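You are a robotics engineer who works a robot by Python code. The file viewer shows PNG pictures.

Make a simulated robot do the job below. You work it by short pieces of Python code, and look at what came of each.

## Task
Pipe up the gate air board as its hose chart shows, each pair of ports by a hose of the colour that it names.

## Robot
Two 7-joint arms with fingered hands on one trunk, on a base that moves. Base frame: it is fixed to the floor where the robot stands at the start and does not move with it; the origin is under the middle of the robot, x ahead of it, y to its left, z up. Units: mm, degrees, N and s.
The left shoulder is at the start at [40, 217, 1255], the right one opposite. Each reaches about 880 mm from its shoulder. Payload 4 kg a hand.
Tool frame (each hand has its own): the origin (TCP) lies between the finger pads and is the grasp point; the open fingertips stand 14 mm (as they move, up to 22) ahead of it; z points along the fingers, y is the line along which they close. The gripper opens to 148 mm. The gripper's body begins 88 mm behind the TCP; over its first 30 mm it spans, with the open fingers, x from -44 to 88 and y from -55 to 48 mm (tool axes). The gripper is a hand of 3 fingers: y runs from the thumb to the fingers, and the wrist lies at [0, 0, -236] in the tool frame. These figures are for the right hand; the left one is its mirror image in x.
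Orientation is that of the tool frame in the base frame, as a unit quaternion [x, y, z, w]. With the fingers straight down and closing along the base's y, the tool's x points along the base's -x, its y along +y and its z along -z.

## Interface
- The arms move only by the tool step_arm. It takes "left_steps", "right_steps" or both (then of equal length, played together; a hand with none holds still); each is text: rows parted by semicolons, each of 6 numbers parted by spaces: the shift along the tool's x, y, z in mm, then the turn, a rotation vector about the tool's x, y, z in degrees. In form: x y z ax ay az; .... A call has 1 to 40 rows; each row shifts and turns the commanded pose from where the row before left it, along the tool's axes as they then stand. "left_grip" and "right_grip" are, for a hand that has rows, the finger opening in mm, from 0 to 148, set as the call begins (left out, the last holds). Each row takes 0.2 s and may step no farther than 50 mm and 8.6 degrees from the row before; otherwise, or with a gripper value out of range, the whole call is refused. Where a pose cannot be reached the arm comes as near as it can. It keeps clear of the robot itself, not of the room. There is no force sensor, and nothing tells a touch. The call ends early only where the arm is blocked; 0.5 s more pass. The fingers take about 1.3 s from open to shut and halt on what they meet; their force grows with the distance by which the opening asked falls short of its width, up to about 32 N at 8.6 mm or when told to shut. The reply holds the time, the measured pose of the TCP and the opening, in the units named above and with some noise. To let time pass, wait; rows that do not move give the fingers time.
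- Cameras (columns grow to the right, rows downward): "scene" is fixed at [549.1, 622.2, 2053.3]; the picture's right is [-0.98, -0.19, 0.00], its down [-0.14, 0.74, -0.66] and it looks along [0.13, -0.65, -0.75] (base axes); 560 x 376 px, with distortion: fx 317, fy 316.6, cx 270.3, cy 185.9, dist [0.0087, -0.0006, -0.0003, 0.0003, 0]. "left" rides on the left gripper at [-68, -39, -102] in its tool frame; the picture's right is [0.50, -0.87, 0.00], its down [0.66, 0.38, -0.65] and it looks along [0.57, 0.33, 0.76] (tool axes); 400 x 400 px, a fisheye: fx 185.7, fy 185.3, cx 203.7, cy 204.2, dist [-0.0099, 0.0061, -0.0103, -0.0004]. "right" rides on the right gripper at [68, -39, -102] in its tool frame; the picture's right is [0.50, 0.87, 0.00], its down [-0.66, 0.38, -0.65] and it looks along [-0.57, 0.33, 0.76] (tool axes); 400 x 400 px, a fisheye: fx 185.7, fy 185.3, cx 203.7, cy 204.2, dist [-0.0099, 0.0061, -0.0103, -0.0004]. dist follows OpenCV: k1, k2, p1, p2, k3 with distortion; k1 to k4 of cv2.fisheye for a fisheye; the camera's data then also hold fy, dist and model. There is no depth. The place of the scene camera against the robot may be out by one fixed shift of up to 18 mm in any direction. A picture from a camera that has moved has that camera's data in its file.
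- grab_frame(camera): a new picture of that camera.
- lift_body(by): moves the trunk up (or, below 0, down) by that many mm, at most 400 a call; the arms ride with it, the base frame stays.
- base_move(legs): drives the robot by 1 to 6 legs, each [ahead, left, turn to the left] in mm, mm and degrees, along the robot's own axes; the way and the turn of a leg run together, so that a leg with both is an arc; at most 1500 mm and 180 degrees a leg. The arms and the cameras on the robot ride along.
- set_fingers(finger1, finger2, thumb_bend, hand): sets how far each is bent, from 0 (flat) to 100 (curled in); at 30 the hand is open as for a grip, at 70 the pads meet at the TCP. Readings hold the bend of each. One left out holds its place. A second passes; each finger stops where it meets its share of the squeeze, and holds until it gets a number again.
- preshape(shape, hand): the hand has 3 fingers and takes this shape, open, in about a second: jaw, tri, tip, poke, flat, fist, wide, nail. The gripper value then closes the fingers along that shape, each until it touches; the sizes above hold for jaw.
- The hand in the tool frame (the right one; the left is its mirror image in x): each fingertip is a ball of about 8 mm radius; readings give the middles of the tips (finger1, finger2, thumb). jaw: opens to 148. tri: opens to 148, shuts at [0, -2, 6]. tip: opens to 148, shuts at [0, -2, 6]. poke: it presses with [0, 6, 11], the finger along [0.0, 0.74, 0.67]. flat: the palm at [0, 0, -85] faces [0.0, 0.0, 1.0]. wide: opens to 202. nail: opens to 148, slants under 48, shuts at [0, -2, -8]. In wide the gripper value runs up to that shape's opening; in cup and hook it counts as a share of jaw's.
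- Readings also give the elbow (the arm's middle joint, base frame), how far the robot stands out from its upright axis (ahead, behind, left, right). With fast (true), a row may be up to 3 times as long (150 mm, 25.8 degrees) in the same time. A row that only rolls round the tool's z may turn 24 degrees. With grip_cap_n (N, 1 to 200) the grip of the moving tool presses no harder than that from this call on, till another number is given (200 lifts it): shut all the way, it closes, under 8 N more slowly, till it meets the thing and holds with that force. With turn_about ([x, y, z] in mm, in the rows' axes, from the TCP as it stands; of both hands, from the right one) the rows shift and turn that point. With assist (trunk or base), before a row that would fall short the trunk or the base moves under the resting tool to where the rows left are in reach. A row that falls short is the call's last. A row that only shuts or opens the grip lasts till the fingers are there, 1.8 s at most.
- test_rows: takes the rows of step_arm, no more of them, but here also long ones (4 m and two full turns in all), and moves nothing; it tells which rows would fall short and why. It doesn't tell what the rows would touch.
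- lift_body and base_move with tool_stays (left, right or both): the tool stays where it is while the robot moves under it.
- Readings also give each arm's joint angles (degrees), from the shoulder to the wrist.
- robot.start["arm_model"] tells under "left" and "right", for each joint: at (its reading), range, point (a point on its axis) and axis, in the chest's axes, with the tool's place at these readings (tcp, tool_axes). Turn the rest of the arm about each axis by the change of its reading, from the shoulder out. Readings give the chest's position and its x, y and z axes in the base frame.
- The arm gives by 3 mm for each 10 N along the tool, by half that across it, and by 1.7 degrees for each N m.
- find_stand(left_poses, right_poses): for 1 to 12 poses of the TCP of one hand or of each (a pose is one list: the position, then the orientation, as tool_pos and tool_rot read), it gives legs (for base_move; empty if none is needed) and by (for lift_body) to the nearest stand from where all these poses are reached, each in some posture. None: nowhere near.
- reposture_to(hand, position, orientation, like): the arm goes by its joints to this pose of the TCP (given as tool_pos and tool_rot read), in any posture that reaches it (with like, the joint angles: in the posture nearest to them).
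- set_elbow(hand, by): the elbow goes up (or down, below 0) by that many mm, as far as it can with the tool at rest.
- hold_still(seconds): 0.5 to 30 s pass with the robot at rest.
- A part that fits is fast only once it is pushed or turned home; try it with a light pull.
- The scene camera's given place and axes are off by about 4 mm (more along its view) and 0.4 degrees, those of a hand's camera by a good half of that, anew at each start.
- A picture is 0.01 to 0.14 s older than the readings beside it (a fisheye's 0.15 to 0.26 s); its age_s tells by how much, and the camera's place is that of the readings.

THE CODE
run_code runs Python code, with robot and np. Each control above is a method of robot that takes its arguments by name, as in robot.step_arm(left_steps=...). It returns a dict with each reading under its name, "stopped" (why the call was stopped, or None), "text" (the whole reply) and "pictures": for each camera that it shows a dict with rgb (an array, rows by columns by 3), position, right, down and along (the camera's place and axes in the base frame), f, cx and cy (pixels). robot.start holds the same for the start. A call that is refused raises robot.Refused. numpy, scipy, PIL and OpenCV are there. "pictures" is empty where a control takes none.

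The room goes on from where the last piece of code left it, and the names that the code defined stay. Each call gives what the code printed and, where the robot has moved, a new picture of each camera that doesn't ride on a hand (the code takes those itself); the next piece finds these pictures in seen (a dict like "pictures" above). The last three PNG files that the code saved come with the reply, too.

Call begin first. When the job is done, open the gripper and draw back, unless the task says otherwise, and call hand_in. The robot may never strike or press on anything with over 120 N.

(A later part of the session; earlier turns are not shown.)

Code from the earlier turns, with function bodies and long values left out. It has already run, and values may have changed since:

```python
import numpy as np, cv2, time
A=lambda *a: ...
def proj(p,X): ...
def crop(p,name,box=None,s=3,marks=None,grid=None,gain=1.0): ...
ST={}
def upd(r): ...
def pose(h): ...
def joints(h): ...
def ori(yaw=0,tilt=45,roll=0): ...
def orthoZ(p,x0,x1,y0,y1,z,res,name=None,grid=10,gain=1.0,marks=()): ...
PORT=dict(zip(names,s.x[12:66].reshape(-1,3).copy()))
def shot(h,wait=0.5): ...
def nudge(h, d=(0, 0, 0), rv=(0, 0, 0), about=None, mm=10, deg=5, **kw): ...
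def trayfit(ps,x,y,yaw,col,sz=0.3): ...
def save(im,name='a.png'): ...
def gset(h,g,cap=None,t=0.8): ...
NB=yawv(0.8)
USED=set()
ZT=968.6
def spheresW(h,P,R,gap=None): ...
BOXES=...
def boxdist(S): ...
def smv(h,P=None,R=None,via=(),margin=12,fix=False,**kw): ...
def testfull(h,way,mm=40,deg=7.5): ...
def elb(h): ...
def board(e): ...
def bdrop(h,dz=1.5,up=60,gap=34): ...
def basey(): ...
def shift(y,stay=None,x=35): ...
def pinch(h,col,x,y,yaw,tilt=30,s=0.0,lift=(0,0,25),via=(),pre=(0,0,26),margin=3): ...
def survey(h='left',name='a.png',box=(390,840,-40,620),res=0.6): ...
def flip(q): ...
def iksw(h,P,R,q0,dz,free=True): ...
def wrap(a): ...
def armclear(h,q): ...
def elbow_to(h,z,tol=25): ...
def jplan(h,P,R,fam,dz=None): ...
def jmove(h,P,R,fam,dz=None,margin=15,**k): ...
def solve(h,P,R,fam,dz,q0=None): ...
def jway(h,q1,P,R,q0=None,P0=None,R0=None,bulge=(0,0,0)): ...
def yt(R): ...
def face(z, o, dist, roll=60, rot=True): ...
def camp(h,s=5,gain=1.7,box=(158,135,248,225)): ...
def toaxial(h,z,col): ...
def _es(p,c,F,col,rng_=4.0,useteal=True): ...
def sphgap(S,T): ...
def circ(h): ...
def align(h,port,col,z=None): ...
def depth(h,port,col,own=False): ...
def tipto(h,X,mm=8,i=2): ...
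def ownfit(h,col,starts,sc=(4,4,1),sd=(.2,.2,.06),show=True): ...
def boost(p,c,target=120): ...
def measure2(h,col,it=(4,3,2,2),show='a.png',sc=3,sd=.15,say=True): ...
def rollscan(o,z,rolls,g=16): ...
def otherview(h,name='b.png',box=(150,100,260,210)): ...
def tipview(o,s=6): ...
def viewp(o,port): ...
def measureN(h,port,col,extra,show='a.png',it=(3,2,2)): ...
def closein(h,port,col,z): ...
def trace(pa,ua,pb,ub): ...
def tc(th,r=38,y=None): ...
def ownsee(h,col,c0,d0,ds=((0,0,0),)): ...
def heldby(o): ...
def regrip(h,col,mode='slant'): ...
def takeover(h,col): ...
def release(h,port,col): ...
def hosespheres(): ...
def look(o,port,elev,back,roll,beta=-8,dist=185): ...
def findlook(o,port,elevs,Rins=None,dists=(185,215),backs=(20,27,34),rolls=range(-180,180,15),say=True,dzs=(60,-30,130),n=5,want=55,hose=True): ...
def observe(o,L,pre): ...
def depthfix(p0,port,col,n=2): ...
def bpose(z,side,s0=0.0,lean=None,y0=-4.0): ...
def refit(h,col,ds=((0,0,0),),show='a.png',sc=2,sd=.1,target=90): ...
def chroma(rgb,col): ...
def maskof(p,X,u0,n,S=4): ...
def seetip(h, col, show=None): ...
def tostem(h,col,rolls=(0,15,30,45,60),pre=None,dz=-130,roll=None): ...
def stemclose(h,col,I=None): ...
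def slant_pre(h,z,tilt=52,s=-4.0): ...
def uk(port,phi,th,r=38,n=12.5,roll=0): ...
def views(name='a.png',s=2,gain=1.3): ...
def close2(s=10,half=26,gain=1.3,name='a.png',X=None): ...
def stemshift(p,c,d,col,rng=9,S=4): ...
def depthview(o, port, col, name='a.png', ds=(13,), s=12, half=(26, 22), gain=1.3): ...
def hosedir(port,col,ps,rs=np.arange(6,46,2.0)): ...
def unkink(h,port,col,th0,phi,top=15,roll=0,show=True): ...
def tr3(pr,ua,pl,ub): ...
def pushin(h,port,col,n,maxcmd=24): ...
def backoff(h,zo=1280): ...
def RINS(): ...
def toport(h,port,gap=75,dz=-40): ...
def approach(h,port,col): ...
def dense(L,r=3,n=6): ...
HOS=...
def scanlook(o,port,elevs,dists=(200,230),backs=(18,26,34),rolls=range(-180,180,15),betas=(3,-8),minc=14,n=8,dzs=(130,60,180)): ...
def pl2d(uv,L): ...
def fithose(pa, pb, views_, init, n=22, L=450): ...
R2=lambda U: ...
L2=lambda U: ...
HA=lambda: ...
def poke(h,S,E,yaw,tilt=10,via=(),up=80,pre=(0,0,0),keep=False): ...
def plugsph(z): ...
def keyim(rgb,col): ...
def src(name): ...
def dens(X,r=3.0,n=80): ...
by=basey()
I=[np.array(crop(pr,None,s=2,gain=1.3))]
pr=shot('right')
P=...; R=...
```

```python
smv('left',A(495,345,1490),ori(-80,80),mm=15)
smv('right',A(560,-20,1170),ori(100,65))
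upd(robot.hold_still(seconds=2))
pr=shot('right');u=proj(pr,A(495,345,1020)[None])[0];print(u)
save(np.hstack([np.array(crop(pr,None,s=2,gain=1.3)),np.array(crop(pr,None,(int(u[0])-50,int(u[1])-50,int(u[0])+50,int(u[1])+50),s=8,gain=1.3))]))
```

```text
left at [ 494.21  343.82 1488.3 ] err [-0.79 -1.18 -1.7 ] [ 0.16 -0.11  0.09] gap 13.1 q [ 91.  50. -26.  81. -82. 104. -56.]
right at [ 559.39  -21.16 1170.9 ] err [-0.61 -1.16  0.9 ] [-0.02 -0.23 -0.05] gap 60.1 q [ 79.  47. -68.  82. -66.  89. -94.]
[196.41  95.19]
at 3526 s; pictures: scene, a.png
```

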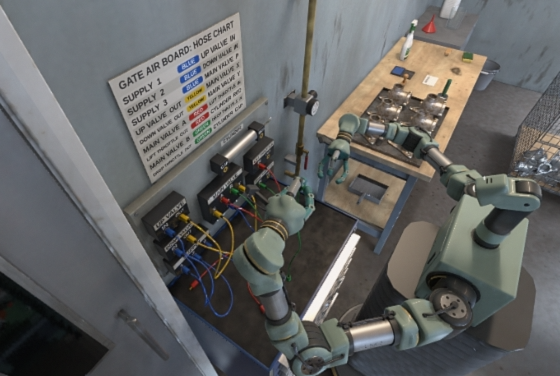

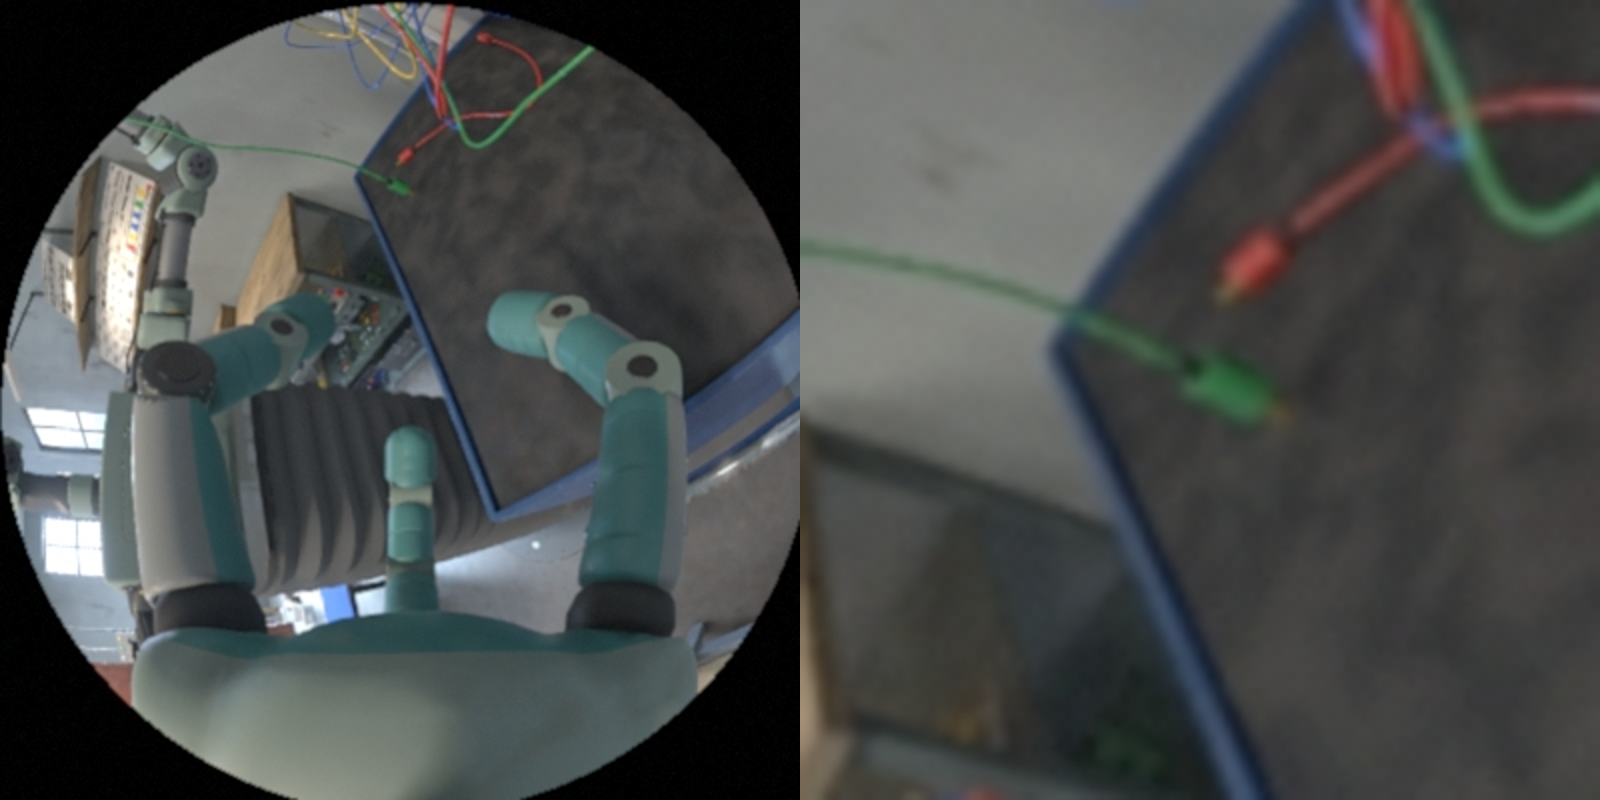

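```python
smv('right',A(540,-150,1170),ori(92,62))
R=pose('left')[1]
smv('left',A(495,220,1395),R,via=[(A(495,338,1464),R),(A(495,290,1432),R)],mm=8)
pr=shot('right');I=[np.array(crop(pr,None,(100,10,300,210),s=3,gain=1.3))]
smv('left',A(500,60,1340),R,via=[(A(497,150,1355),R)],mm=10)
pr=shot('right');I.append(np.array(crop(pr,None,(100,10,300,210),s=3,gain=1.3)));save(np.hstack(I))
pl=shot('left',0);save(np.array(orthoZ(pr,400,720,0,500,ZT,0.6,grid=50,gain=1.3)),'b.png')
```

```text
right at [ 541.36 -151.96 1168.9 ] err [ 1.36 -1.96 -1.1 ] [-0.04 -0.04  0.31] gap 60.1 q [  79.   62.  -67.   82.  -68.   98. -101.]
left at [ 496.67  219.02 1397.3 ] err [ 1.67 -0.98  2.3 ] [0. 0. 0.] gap 12.9 q [ 73.  42. -22. 107. -87.  83. -37.]
left at [ 497.06   60.87 1341.  ] err [-2.94  0.87  1.  ] [0. 0. 0.] gap 12.8 q [  71.   27.  -36.  116. -108.   68.  -17.]
at 3542 s; pictures: scene, a.png, b.png
```

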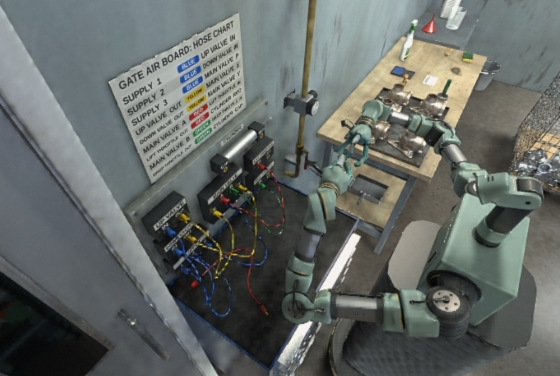

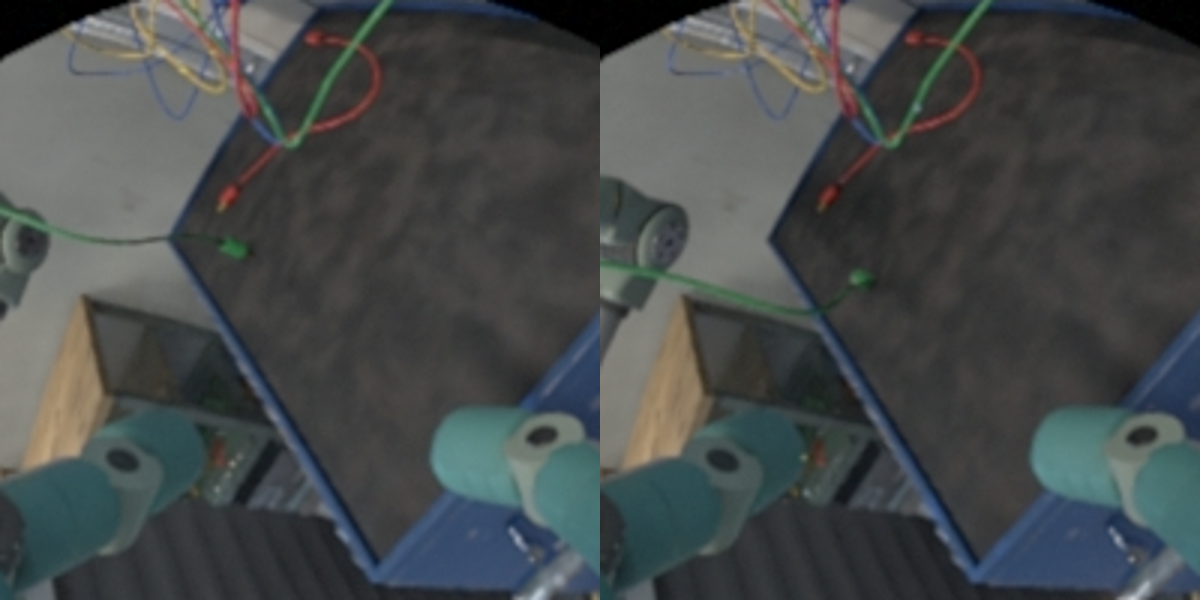

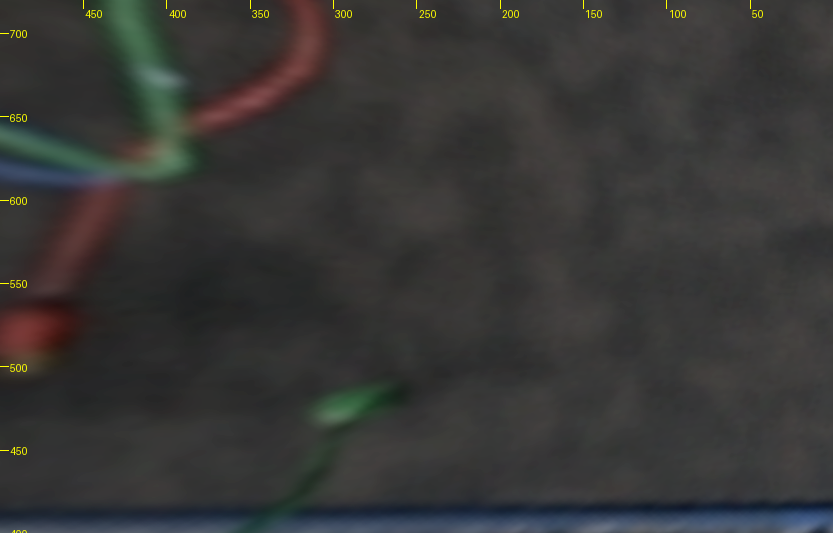

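```python
smv('right',A(560,30,1075),ori(108,62),via=[(A(550,-100,1100),ori(100,62))])
pr=shot('right');pl=shot('left',0);I=[]
for p in(pr,):
    u=proj(p,A(478,275,980)[None])[0];print(u)
    I.append(np.array(crop(p,None,(int(u[0])-50,int(u[1])-50,int(u[0])+50,int(u[1])+50),s=8,gain=1.5)))
I.append(np.array(crop(pr,None,s=2,gain=1.3)));save(np.hstack(I))
```

```text
right at [ 558.5    28.43 1079.5 ] err [-1.5  -1.57  4.5 ] [-0.09  0.16 -0.34] gap 60.1 q [  73.   37.  -71.   76.  -73.   91. -104.]
[187.68 101.06]
at 3545 s; pictures: scene, a.png
```

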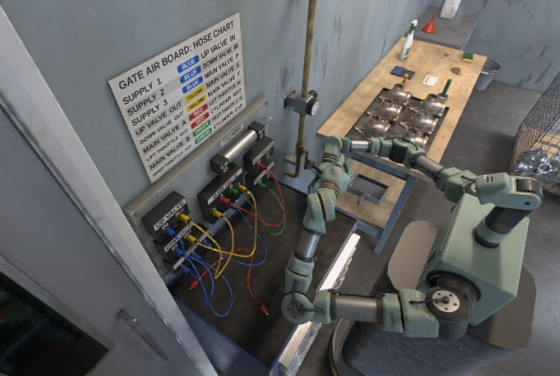

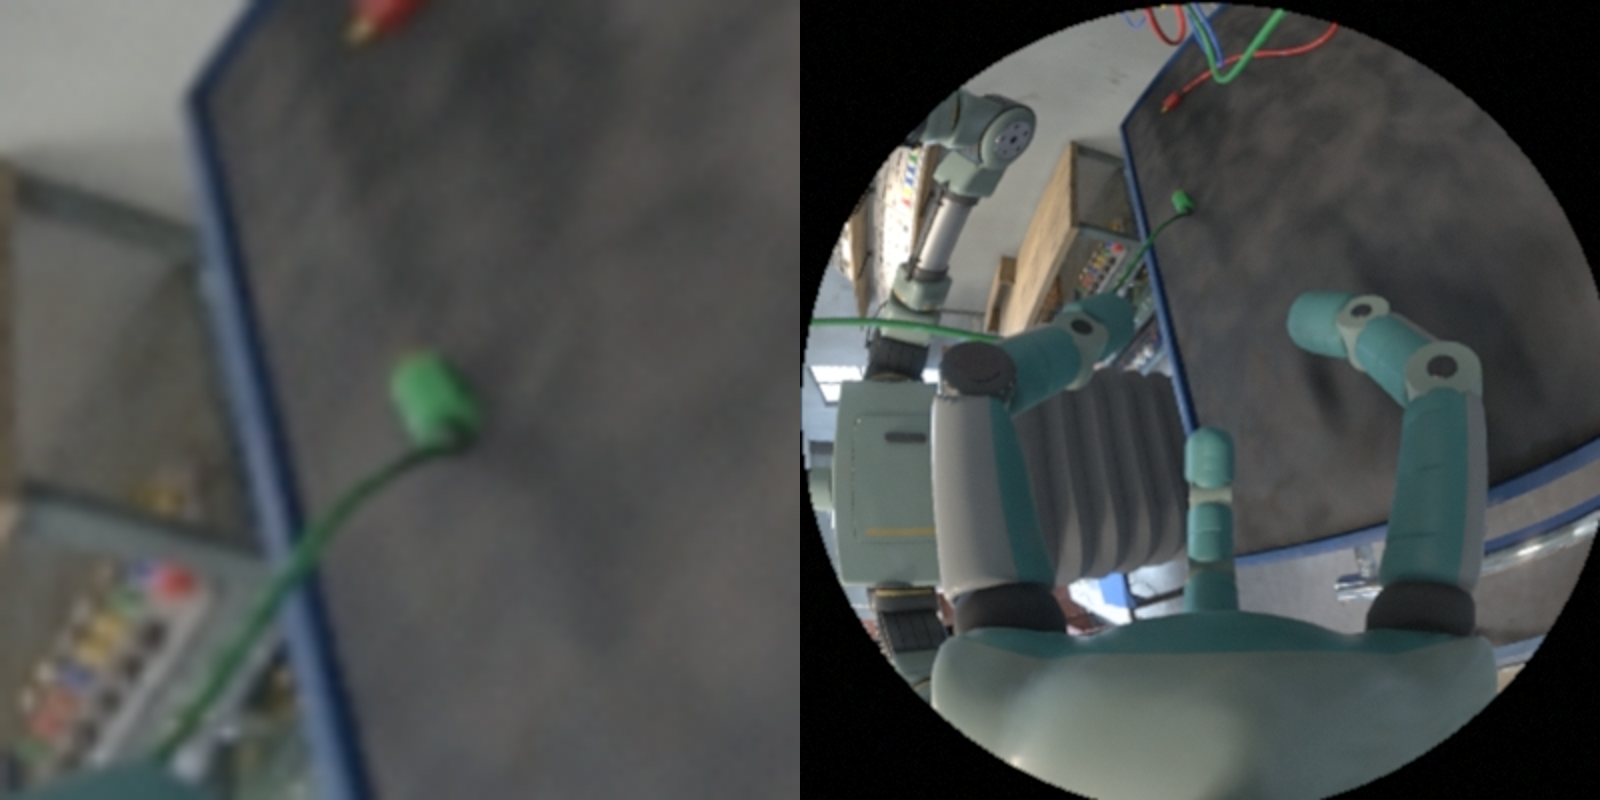

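```python
z=trayfit([pr],475,280,92,'green')
smv('right',A(540,-170,1200),ori(85,55),via=[(A(550,-100,1100),ori(100,62))])
R=pose('left')[1]
smv('left',A(530,30,1250),ori(-65,85),via=[(A(505,45,1300),R)],mm=10)
way,c,ac=jplan('left',PORT['DRO']-NB*(34+75),RINS(),-1,-40)
print([w[0].round().astype(int).tolist() for w in way][::2])
print('hoses',min(sphgap(spheresW('left',P,R,14),HA()) for P,R in way))
for g in(109,60,21):
    S=spheresW('left',PORT['DRO']-NB*g,RINS(),14);print(g,{k:round(sphgap(S,v)) for k,v in HOS.items()},{k:round(v) for k,v in boxdist(S).items() if v<40})
```

```text
plug [476.26 281.57 968.61] yaw 98.1 [(23, 0)] rms 0.38
right at [ 538.18 -166.83 1197.4 ] err [-1.82  3.17 -2.6 ] [-0.   -0.11  0.2 ] gap 60.1 q [ 85.  65. -68.  88. -74.  95. -88.]
left at [ 531.51   30.42 1249.4 ] err [ 1.51  0.42 -0.6 ] [-0.21 -0.07 -0.32] gap 12.2 q [  56.   23.  -41.  124. -140.   60.   -0.]
q [  56.   23.  -41.  124. -140.   60.   -0.] -> [  86.    4. -111.   97.   35. -116.  -30.] box [ 540.   32. 1105.] [ 681.   60. 1241.] hand clr {} arm clr {}
[[540, 32, 1241], [556, 35, 1225], [573, 39, 1209], [590, 42, 1193], [606, 45, 1177], [623, 49, 1161], [640, 52, 1145], [656, 55, 1129], [673, 59, 1113]]
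hoses 1.2942689768848403
109 {'Y': 167, 'P': 202, 'X': 267, 'B': 40, 'A': 59} {}
60 {'Y': 136, 'P': 180, 'X': 248, 'B': 21, 'A': 21} {}
21 {'Y': 116, 'P': 166, 'X': 237, 'B': 13, 'A': 0} {'blocksR': 6}
at 3550 s; pictures: scene
```

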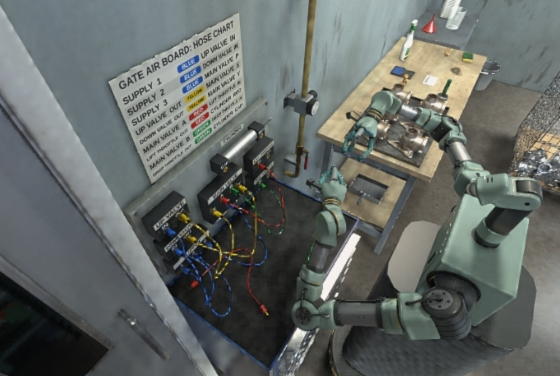

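```python
PL=np.vstack([np.r_[PORT[p]-NB*g,9] for p in USED for g in(6,14,22,30)])
for roll in(-15,0,15,25,35,45,60):
    OPT['roll']=roll;out=[]
    for g,op in((109,14),(60,14),(21,14),(21,34),(51,34)):
        S=spheresW('left',PORT['DRO']-NB*g,RINS(),op);out.append((round(sphgap(S,HOS['A'])),round(sphgap(S,HOS['B'])),round(sphgap(S,PL))))
    q,m,E=solve('left',PORT['DRO']-NB*21,RINS(),-1,-40,joints('left'))
    print(roll,out,q.round(),round(m))
```

```text
-15 [(51, 48, 72), (15, 27, 37), (2, 8, 24), (2, 8, 23), (10, 22, 30)] [  85.    2. -111.   76.   23.  -90.  -26.] 25
0 [(59, 40, 70), (21, 21, 34), (0, 13, 18), (0, 13, 13), (15, 18, 24)] [  85.    1. -111.   76.   24.  -91.  -41.] 24
15 [(65, 34, 68), (33, 12, 31), (9, 2, 11), (9, 0, 6), (27, 7, 19)] [  86.    1. -111.   76.   25.  -91.  -56.] 24
25 [(60, 33, 68), (43, 9, 29), (19, -3, 8), (19, -6, 3), (37, 4, 18)] [  86.    1. -111.   75.   25.  -92.  -66.] 24
35 [(55, 35, 68), (54, 11, 30), (30, -2, 8), (30, -4, 3), (48, 5, 18)] [  86.    0. -112.   75.   25.  -92.  -75.] 23
45 [(52, 39, 68), (54, 15, 31), (43, 4, 12), (43, 3, 6), (53, 10, 19)] [  86.    0. -112.   75.   25.  -93.  -85.] 23
60 [(52, 44, 69), (50, 26, 34), (55, 16, 18), (54, 16, 14), (48, 21, 23)] [  86.   -0. -112.   75.   25.  -93.  -99.] 23
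at 3550 s; pictures: none, as the robot has not moved
```

```python
OPT['roll']=60
way,c,ac=jplan('left',A(640,25,1150),RINS(),-1,-40)
print('hoses',min(sphgap(spheresW('left',P,R,14),HA()) for P,R in way),'other hand',min(sphgap(spheresW('left',P,R,14),spheresW('right',*pose('right'),60)) for P,R in way))
jmove('left',A(640,25,1150),RINS(),-1,-40)
smv('left',PORT['DRO']-NB*(34+75),RINS())
print(elb('left'),joints('left').round())
Ls=scanlook('right','DRO',(55,62,70),dists=(200,220),rolls=range(-120,-40,15),dzs=(60,-30,130,-130))
```

```text
q [  56.   23.  -41.  124. -140.   60.   -0.] -> [  85.   -1. -103.  101.   45. -133.  -88.] box [ 537.   25. 1150.] [ 640.   30. 1244.] hand clr {} arm clr {}
hoses 63.163743491478655 other hand 114.78329145317582
q [  56.   23.  -41.  124. -140.   60.   -0.] -> [  85.   -1. -103.  101.   45. -133.  -88.] box [ 537.   25. 1150.] [ 640.   30. 1244.] hand clr {} arm clr {}
Traceback (most recent call last):
  File "code377", line 4, in <module>
    jmove('left',A(640,25,1150),RINS(),-1,-40)
    ~~~~~^^^^^^^^^^^^^^^^^^^^^^^^^^^^^^^^^^^^^
Exception: left hand would fall short: row 14, 15, 16, 17, 18, 19, 20, 21, 22, 23, 24, 25, 26, 27 (row 14: the arm would meet the robot's body; short by 7.0 mm and 7.0 degrees; another posture of the arm reaches the last pose; with assist the robot looks for a place from which the rows are in reach)
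at 3550 s; pictures: scene
```

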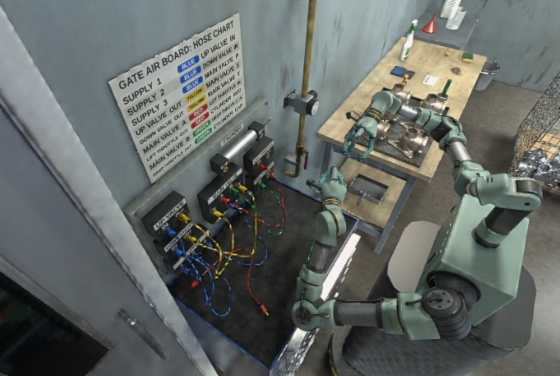

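```python
print(elb('left'));elbow_to('left',1230);print(elb('left'),joints('left').round())
for P in (A(680,50,1115),A(670,45,1130),A(660,40,1140)):
  for dz in(-40,10):
    way,c,ac=jplan('left',P,RINS(),-1,dz)
    print(P,dz,'hoses %.0f'%min(sphgap(spheresW('left',P_,R_,14),HA()) for P_,R_ in way),testfull('left',way)['text'].split('\n')[0][:200])
```

```text
[ 370.13  444.34 1084.  ]
[ 382.06  520.03 1229.3 ] [  84.   37.  -79.  124. -155.   29.   50.]
q [  84.   37.  -79.  124. -155.   29.   50.] -> [  85.    2. -110.   95.   37. -119.  -89.] box [ 539.   31. 1115.] [ 680.   50. 1243.] hand clr {} arm clr {}
[ 680.   50. 1115.] -40 hoses 42 every row is in reach
q [  84.   37.  -79.  124. -155.   29.   50.] -> [  94.   -3. -122.   95.   47. -119.  -77.] box [ 539.   31. 1115.] [ 680.   50. 1243.] hand clr {} arm clr {}
[ 680.   50. 1115.] 10 hoses 37 every row is in reach
q [  84.   37.  -79.  124. -155.   29.   50.] -> [  85.    2. -107.   97.   39. -123.  -91.] box [ 538.   31. 1130.] [ 670.   45. 1244.] hand clr {} arm clr {}
[ 670.   45. 1130.] -40 hoses 49 every row is in reach
q [  84.   37.  -79.  124. -155.   29.   50.] -> [  94.   -2. -118.   97.   48. -122.  -79.] box [ 538.   31. 1130.] [ 670.   45. 1244.] hand clr {} arm clr {}
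[ 670.   45. 1130.] 10 hoses 45 every row is in reach
q [  84.   37.  -79.  124. -155.   29.   50.] -> [  85.    1. -105.   99.   41. -126.  -91.] box [ 538.   30. 1140.] [ 660.   40. 1244.] hand clr {} arm clr {}
[ 660.   40. 1140.] -40 hoses 54 every row is in reach
q [  84.   37.  -79.  124. -155.   29.   50.] -> [  94.   -2. -116.   99.   50. -126.  -79.] box [ 538.   30. 1140.] [ 660.   40. 1245.] hand clr {} arm clr {}
[ 660.   40. 1140.] 10 hoses 49 every row is in reach
at 3552 s; pictures: scene
```

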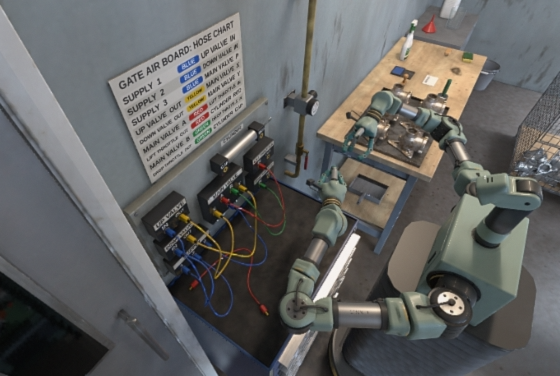

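```python
jmove('left',A(675,48,1122),RINS(),-1,-40)
smv('left',PORT['DRO']-NB*(34+75),RINS());elbow_to('left',1190)
print(elb('left'),joints('left').round())
Ls=scanlook('right','DRO',(55,62,70),dists=(200,220),rolls=range(-120,-40,15),dzs=(60,-30,130,-130))
```

```text
q [  84.   37.  -79.  124. -155.   29.   50.] -> [  85.    2. -109.   96.   38. -121.  -90.] box [ 539.   31. 1122.] [ 675.   48. 1243.] hand clr {} arm clr {}
left at [ 677.31   48.35 1119.5 ] err [ 2.31  0.35 -2.5 ] [0.07 0.35 0.17] gap 13.1 q [  66.    4.  -85.   97.   14. -113. -118.]
elbow [ 408.77  316.94 1112.  ]
left at [ 680.18   62.43 1104.  ] err [-1.06  1.97 -1.11] [ 0.08 -0.46  0.04] gap 13.1 q [  66.    6.  -88.   97.   13. -112. -115.]
[ 432.05  320.54 1186.2 ] [  80.    5. -105.   97.   30. -119.  -94.]
36 clear poses
(62, 26, -90, -8, 220) clr 29 dz 60 [  98.   20.  -72.   67. -112.   80.   69.] m 43 [ 727.   83. 1257.] [50. 45. 94.]
(70, 26, -75, -8, 220) clr 28 dz 60 [  98.   14.  -68.   64. -125.   92.   61.] m 37 [ 721.  106. 1250.] [45. 38. 82.]
(62, 18, -75, -8, 220) clr 22 dz 60 [  98.   16.  -67.   56. -111.   95.   31.] m 39 [ 708.   85. 1250.] [65. 39. 82.]
(62, 34, -105, -8, 220) clr 30 dz 60 [  99.   25.  -77.   77. -120.   70.  105.] m 44 [ 737.   67. 1261.] [ 38.  51. 107.]
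(70, 34, -90, -8, 220) clr 35 dz 60 [  98.   19.  -73.   75. -130.   82.   96.] m 34 [ 732.   93. 1256.] [33. 46. 94.]
(70, 18, -60, -8, 220) clr 20 dz 60 [  97.   10.  -62.   54. -127.  106.   22.] m 33 [ 700.  103. 1242.] [61. 31. 72.]
(70, 18, -75, -8, 220) clr 20 dz 60 [  97.    6.  -54.   45. -136.  109.   31.] m 28 [ 723.  106. 1250.] [58. 33. 84.]
(55, 26, -105, 3, 220) clr 22 dz 60 [  98.   20.  -73.   60. -113.   85.   72.] m 43 [ 740.   54. 1237.] [ 49.  40. 104.]
at 3561 s; pictures: scene
```

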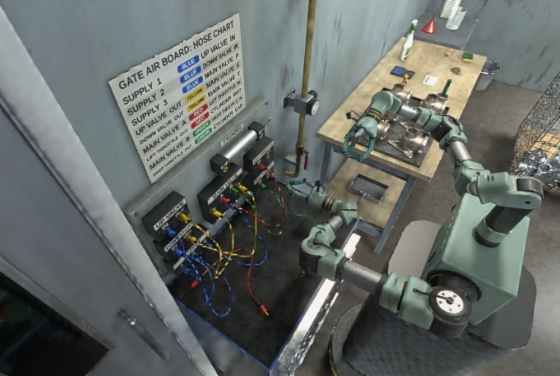

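```python
print(src('look'));print(src('near'));print(src('measure'));print(src('lineup'))
```

```text
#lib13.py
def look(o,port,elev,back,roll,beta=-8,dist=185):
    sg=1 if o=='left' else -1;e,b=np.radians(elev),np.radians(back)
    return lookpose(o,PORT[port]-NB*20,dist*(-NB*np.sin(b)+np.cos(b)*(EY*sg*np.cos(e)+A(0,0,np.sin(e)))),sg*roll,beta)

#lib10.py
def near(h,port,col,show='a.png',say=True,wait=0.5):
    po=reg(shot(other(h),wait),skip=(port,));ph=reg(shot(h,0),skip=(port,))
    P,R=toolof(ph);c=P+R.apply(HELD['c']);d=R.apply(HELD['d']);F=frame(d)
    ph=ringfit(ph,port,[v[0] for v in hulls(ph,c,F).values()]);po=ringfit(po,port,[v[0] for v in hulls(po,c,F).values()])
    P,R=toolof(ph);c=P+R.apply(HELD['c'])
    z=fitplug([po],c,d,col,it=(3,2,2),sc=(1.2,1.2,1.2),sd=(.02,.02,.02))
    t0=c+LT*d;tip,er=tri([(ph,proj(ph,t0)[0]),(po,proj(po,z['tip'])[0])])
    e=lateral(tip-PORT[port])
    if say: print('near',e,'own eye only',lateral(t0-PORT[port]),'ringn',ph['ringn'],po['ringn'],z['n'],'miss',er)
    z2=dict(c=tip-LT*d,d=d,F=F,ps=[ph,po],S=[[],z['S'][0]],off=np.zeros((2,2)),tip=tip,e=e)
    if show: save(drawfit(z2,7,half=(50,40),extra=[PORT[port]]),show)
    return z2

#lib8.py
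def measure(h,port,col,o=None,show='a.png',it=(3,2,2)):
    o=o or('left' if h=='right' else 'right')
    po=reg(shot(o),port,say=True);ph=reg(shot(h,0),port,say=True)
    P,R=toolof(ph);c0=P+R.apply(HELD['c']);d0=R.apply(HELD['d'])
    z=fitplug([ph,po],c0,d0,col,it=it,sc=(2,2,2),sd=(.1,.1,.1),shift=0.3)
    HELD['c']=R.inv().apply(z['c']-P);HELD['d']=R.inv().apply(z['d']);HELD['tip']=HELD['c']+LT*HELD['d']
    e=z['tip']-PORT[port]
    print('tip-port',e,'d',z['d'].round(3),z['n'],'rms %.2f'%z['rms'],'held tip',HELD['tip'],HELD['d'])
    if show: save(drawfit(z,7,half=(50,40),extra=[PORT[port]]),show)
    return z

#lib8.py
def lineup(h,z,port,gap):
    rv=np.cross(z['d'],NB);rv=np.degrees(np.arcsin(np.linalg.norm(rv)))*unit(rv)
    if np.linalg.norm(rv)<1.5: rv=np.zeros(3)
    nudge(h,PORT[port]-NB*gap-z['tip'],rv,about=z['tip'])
at 3561 s; pictures: none, as the robot has not moved
```

```python
Ls=scanlook('right','DRO',(-5,5,15,30),dists=(185,205),backs=(20,27,34),dzs=(60,-30,130,-130),n=12)
```

```text
8 clear poses
(15, 34, -105, 3, 205) clr 15 dz -30 [ 83.  45. -78.  89. -75.  28.  69.] m 55 [ 709.    5. 1195.] [ 55.  75. 105.]
(15, 34, -105, -8, 185) clr 15 dz 60 [ 105.   41. -121.   87.   46.   26.  -35.] m 26 [ 709.   14. 1212.] [ 58.  85. 105.]
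(15, 34, 45, -8, 185) clr 14 dz -130 [  60.   44.  -66.   85.  -75.   34. -102.] m 59 [ 688.  -17. 1039.] [ 58.  70. -44.]
(15, 34, 45, -8, 205) clr 17 dz -130 [  59.   47.  -64.   87.  -76.   35. -102.] m 57 [ 677.  -33. 1043.] [ 58.  70. -44.]
(30, 34, -120, -8, 185) clr 14 dz -30 [ 83.  38. -70.  81. -89.  38.  90.] m 61 [ 741.   23. 1228.] [ 53.  74. 120.]
(30, 34, 45, -8, 205) clr 16 dz -30 [ 84.  50. -91.  94. -84.  32. -74.] m 50 [ 666.  -36. 1072.] [ 55.  58. -44.]
(15, 34, -105, -8, 205) clr 16 dz 60 [ 106.   44. -120.   89.   43.   26.  -32.] m 27 [ 698.   -2. 1216.] [ 58.  85. 105.]
(30, 34, -105, -8, 205) clr 16 dz -30 [ 82.  41. -69.  88. -90.  39.  79.] m 56 [ 711.   22. 1234.] [ 55.  73. 106.]
at 3561 s; pictures: none, as the robot has not moved
```

```python
L=Ls[0];S=spheresW('right',L['P'],L['R'],20)
print({k:round(v) for k,v in boxdist(S).items() if v<60},[round(sphgap(S,spheresW('left',PORT['DRO']-NB*g,RINS(),14))) for g in(109,67,21)],round(sphgap(S,HA())),round(sphgap(S,PL)))
gset('right',19)
pre=A(630,-90,1235)
way,c,ac=jplan('right',pre,L['R'],1,L['dz']);SL=spheresW('left',*pose('left'),14)
g=min(sphgap(spheresW('right',P_,R_,20),SL) for P_,R_ in way+[(pre+(L['P']-pre)*t,L['R']) for t in(.25,.5,.75,1)]);print('gap to left',g)
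if g>10:
    observe('right',L,pre)
    z=approach('left','DRO','green')
```

```text
{'blocksR': 58, 'pipe': 16} [24, 23, 22] 102 99
q [ 85.  65. -68.  88. -74.  94. -88.] -> [ 78.  62. -66. 103. -75.  39.  67.] box [ 545. -162. 1198.] [ 630.  -90. 1235.] hand clr {'pipe': 39} arm clr {}
gap to left 24.72971452111601
q [ 85.  65. -68.  88. -74.  94. -88.] -> [ 78.  62. -66. 103. -75.  39.  67.] box [ 545. -162. 1198.] [ 630.  -90. 1235.] hand clr {'pipe': 39} arm clr {}
right at [ 631.11  -89.35 1237.5 ] err [1.11 0.65 2.5 ] [ 0.31  0.28 -0.15] gap 18.8 q [ 80.  63. -69. 104. -72.  37.  67.]
elbow [ 269.   -423.11 1242.4 ]
right at [ 708.52    3.43 1198.8 ] err [-0.47 -1.2   3.57] [-0.04  0.08 -0.02] gap 18.8 q [ 80.  45. -73.  90. -82.  32.  73.]
left at [ 722.44   59.62 1106.2 ] err [-0.8  -1.43  1.09] [ 0.06  0.3  -0.32] gap 12.1 q [  83.    3. -108.   88.   28. -107.  -97.]
tip-port [-33.32   1.31   1.66] d [1.   0.05 0.  ] [(18, 8), (0, 20)] rms 0.45 ring 72 72 held tip [-1.33  0.53 34.27] [-0.03 -0.01  1.  ] px [201.63 165.63]
tip-port [-30.83   0.97  -0.7 ] d [1.   0.02 0.01] [(17, 9), (1, 20)] rms 0.52 ring 72 72 held tip [-1.05  0.84 35.4 ] [-0.04 -0.01  1.  ] px [201.5  165.41]
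at 3574 s; pictures: scene, c.png
```

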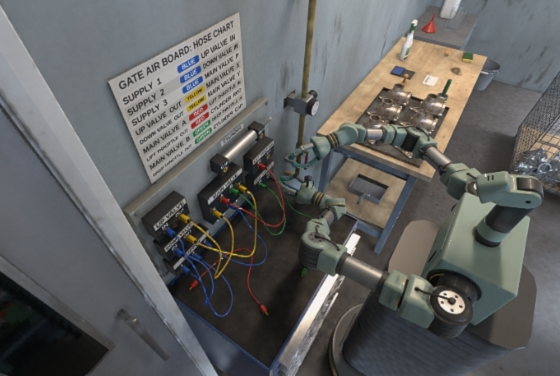

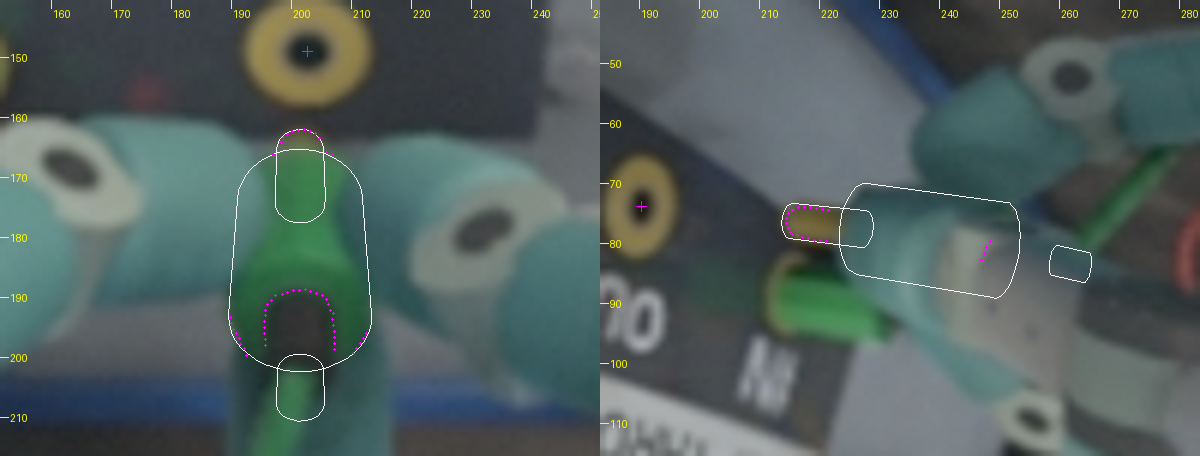

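```python
n=closein('left','DRO','green',z)
```

```text
near [-12.76   0.41   1.27] own [-9.99  0.4   0.15] ringn 44 58 [(0, 13)] miss [0.5, 0.4] tcp [-45.93  -1.23  -0.41]
near [-6.39  0.22 -0.39] own [-6.03  0.26 -0.89] ringn 40 55 [(0, 3)] miss [0.3, 0.2] tcp [-42.29  -1.13   0.19]
near [-9.53 -1.06 -0.42] own [-9.18 -1.03 -0.83] ringn 44 57 [(0, 8)] miss [0.2, 0.2] tcp [-44.86  -3.28  -1.51]
near [-9.21 -0.64  0.07] own [-8.87 -0.62 -0.31] ringn 45 57 [(0, 8)] miss [0.2, 0.1] tcp [-44.48  -2.9   -1.11]
near [-9.46 -0.7   0.19] own [-9.18 -0.68 -0.14] ringn 44 57 [(0, 8)] miss [0.2, 0.1] tcp [-45.28  -2.8   -1.11]
near [-1.93  0.83 -0.51] own [-1.93  0.83 -0.51] ringn 36 53 [(0, 0)] miss [0.0, 0.0] tcp [-37.94   0.13  -1.41]
near [-1.3  -0.1  -0.46] own [-1.3  -0.1  -0.46] ringn 35 54 [(0, 0)] miss [0.0, 0.0] tcp [-36.61  -2.03  -1.21]
at 3582 s; pictures: scene, a.png
```

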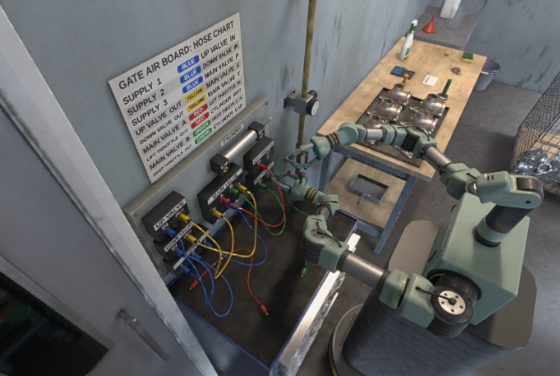

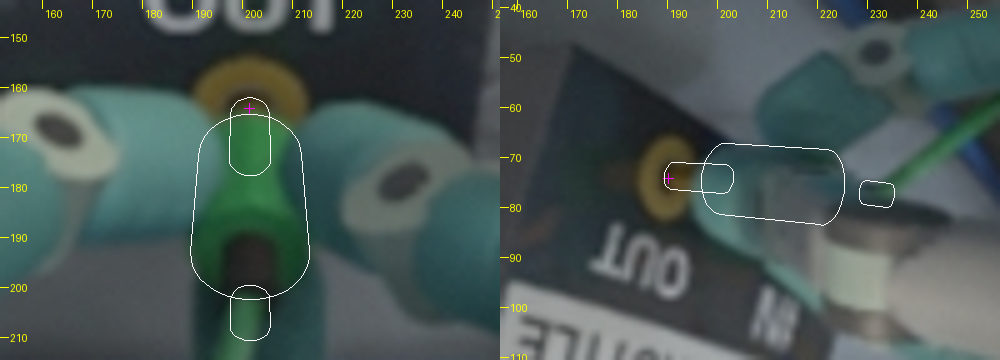

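```python
ok=pushin('left','DRO','green',n)
```

```text
cmd 3.6 seen [ 2.67  0.08 -0.89] own 2.7
  cmd 6.6 seen [ 4.46 -0.27 -0.34] own 4.5
  cmd 9.6 seen [ 8.02 -0.16 -0.08] own 8.0
  cmd 12.6 seen [ 9.24 -0.49 -0.17] own 9.2
  cmd 15.6 seen [10.55 -0.38 -0.34] own 10.5
  cmd 17.6 seen [11.66 -0.53 -0.36] own 11.7
  cmd 19.6 seen [16.35  0.29 -0.2 ] own 16.3
  cmd 10.7 seen [14.23  0.95 -0.6 ] own 14.2
  cmd 21.3 seen [16.25 -0.15 -0.1 ] own 16.3
HELD THE PULL
at 3599 s; pictures: scene, a.png
```

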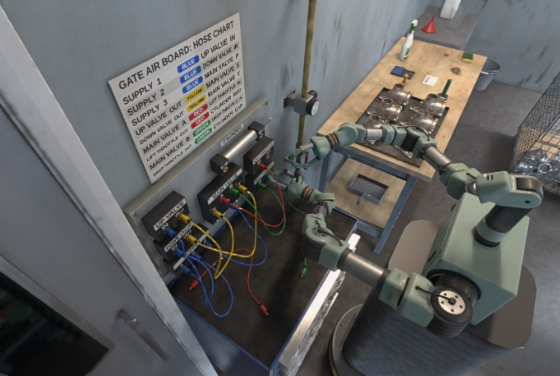

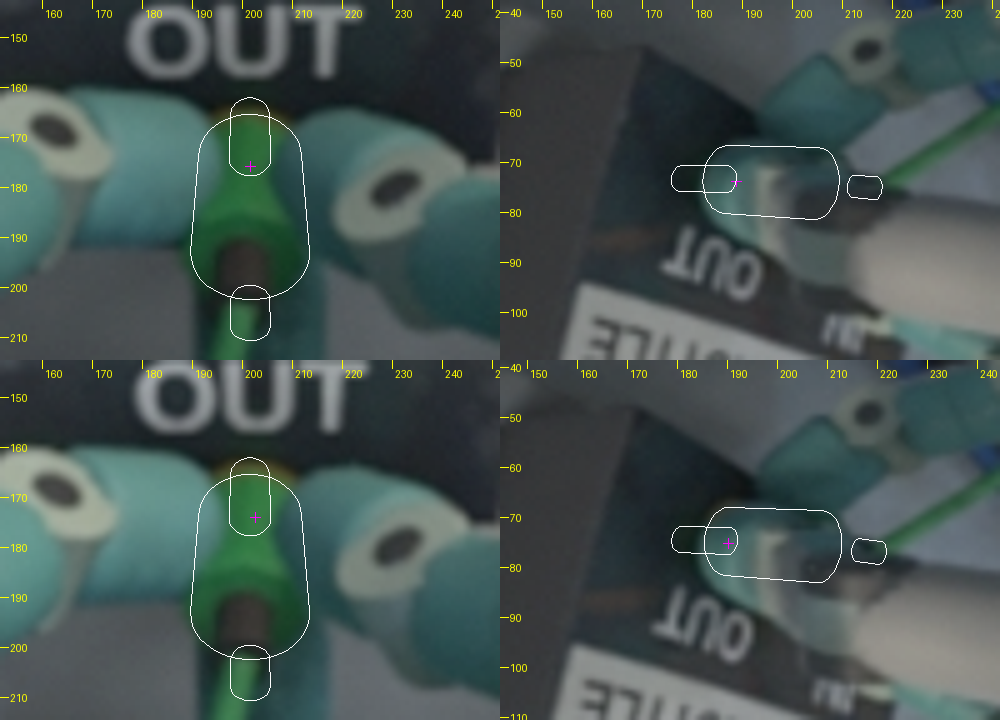

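```python
release('left','DRO','green')
d1,im1=depthview('right','DRO','green',name=None);d2,im2=depthview('right','DRI','green',name=None)
save(np.hstack([im1,im2]))
pr,pl=views('c.png')
```

```text
seated DRO depth/lateral [13.44 -0.45  0.05] [ 1.   -0.01  0.01] [(55, 4), (31, 0)] rms 0.51 single view 12.1
DRO depth [12.84  0.   -0.18] n 25 regs 1
DRI depth [12.73  0.07 -0.59] n 23 regs 1
at 3606 s; pictures: scene, b.png, a.png, c.png
```

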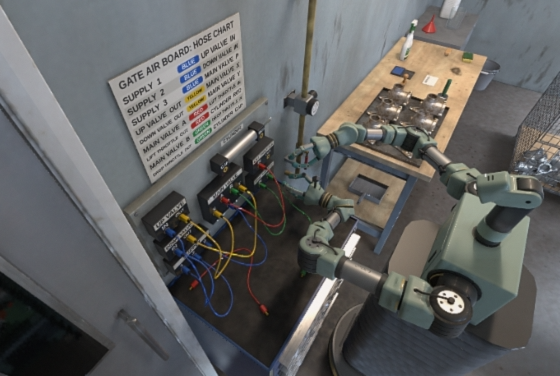

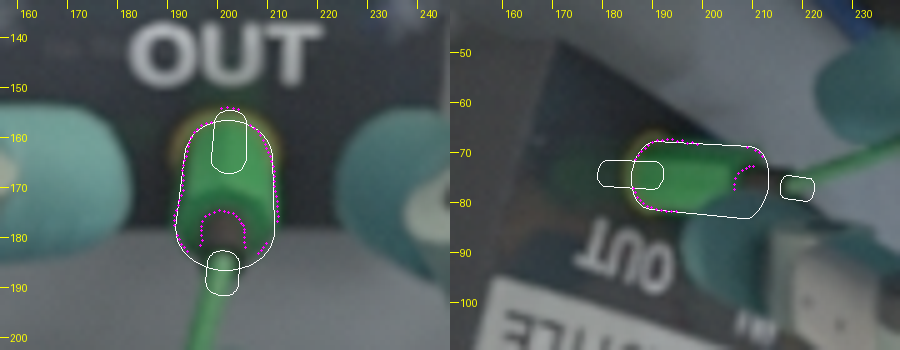

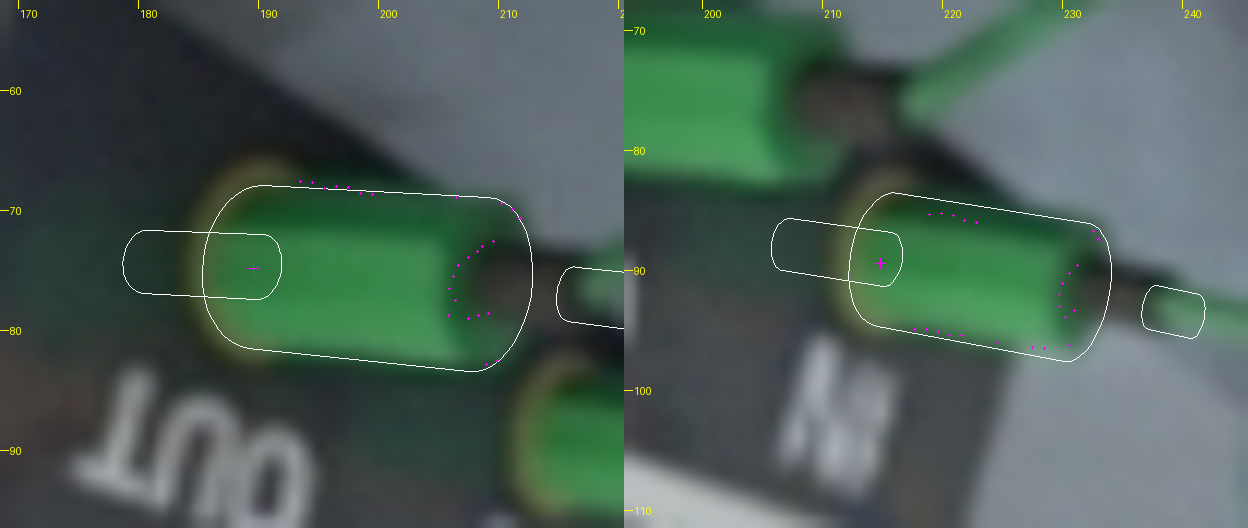

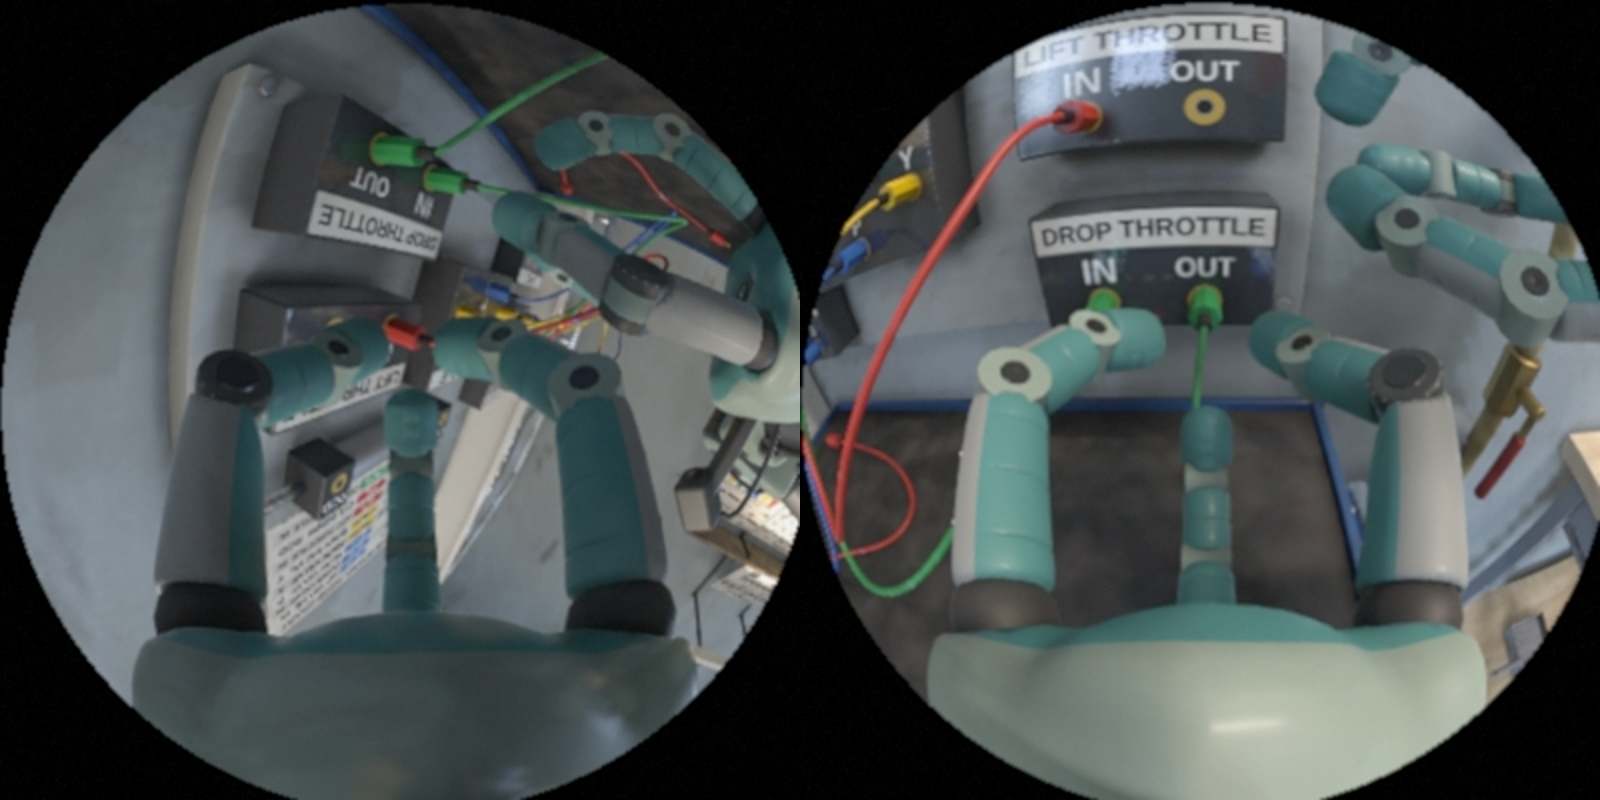

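```python
OPT['roll']=0
nudge('left',(-20,-5,10),mm=10)
P,R=pose('right');smv('right',A(540,-120,1290),R,via=[(P+A(-50,-45,30),R)])
nudge('left',(-20,-5,30),mm=15);gset('left',40,t=0.5)
way,c,ac=jplan('left',A(490,270,1270),ori(-65,35),1,30)
g=min(sphgap(spheresW('left',P_,R_,40),HA()) for P_,R_ in way);print('hoses',g)
if g>15:
    jmove('left',A(490,270,1270),ori(-65,35),1,30)
    pr,pl=views()
```

```text
Traceback (most recent call last):
  File "code386", line 3, in <module>
    P,R=pose('right');smv('right',A(540,-120,1290),R,via=[(P+A(-50,-45,30),R)])
                      ~~~^^^^^^^^^^^^^^^^^^^^^^^^^^^^^^^^^^^^^^^^^^^^^^^^^^^^^^
Exception: too close: {'other': 10}
at 3607 s; pictures: scene
```

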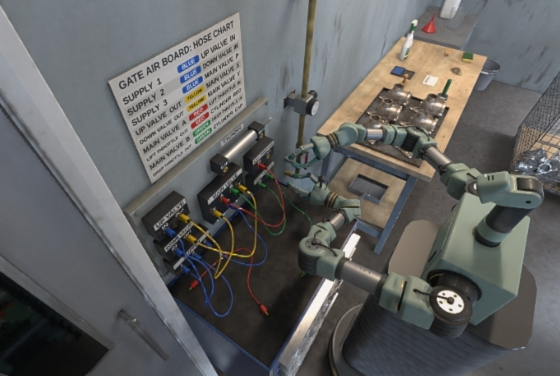

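```python
P,R=pose('right');smv('right',A(540,-130,1300),R,via=[(P+A(-12,-18,30),R),(P+A(-50,-50,70),R)],margin=9)
nudge('left',(-20,-5,30),mm=15);gset('left',40,t=0.5)
way,c,ac=jplan('left',A(490,270,1270),ori(-65,35),1,30)
g=min(sphgap(spheresW('left',P_,R_,40),HA()) for P_,R_ in way);print('hoses',g)
if g>15:
    jmove('left',A(490,270,1270),ori(-65,35),1,30)
    pr,pl=views()
```

```text
right at [ 538.45 -133.07 1298.6 ] err [-1.55 -3.07 -1.4 ] [-0.01 -0.07 -0.34] gap 18.8 q [ 84.  77. -63. 116. -70.  44.  72.]
q [  81.    6.  -97.  106.   36. -127. -100.] -> [  92.   50.  -50.  111. -110.  113.  -35.] box [ 490.   61. 1163.] [ 645.  270. 1270.] hand clr {} arm clr {}
hoses 30.93834981370142
q [  81.    6.  -97.  106.   36. -127. -100.] -> [  92.   50.  -50.  111. -110.  113.  -35.] box [ 490.   61. 1163.] [ 645.  270. 1270.] hand clr {} arm clr {}
left at [ 493.87  268.77 1269.5 ] err [ 3.87 -1.23 -0.5 ] [-0.27 -0.07 -0.03] gap 39.9 q [ 143.   51. -122.  111.  -65.   67.  -37.]
elbow [ 231.11  586.88 1441.2 ]
at 3618 s; pictures: scene, a.png
```

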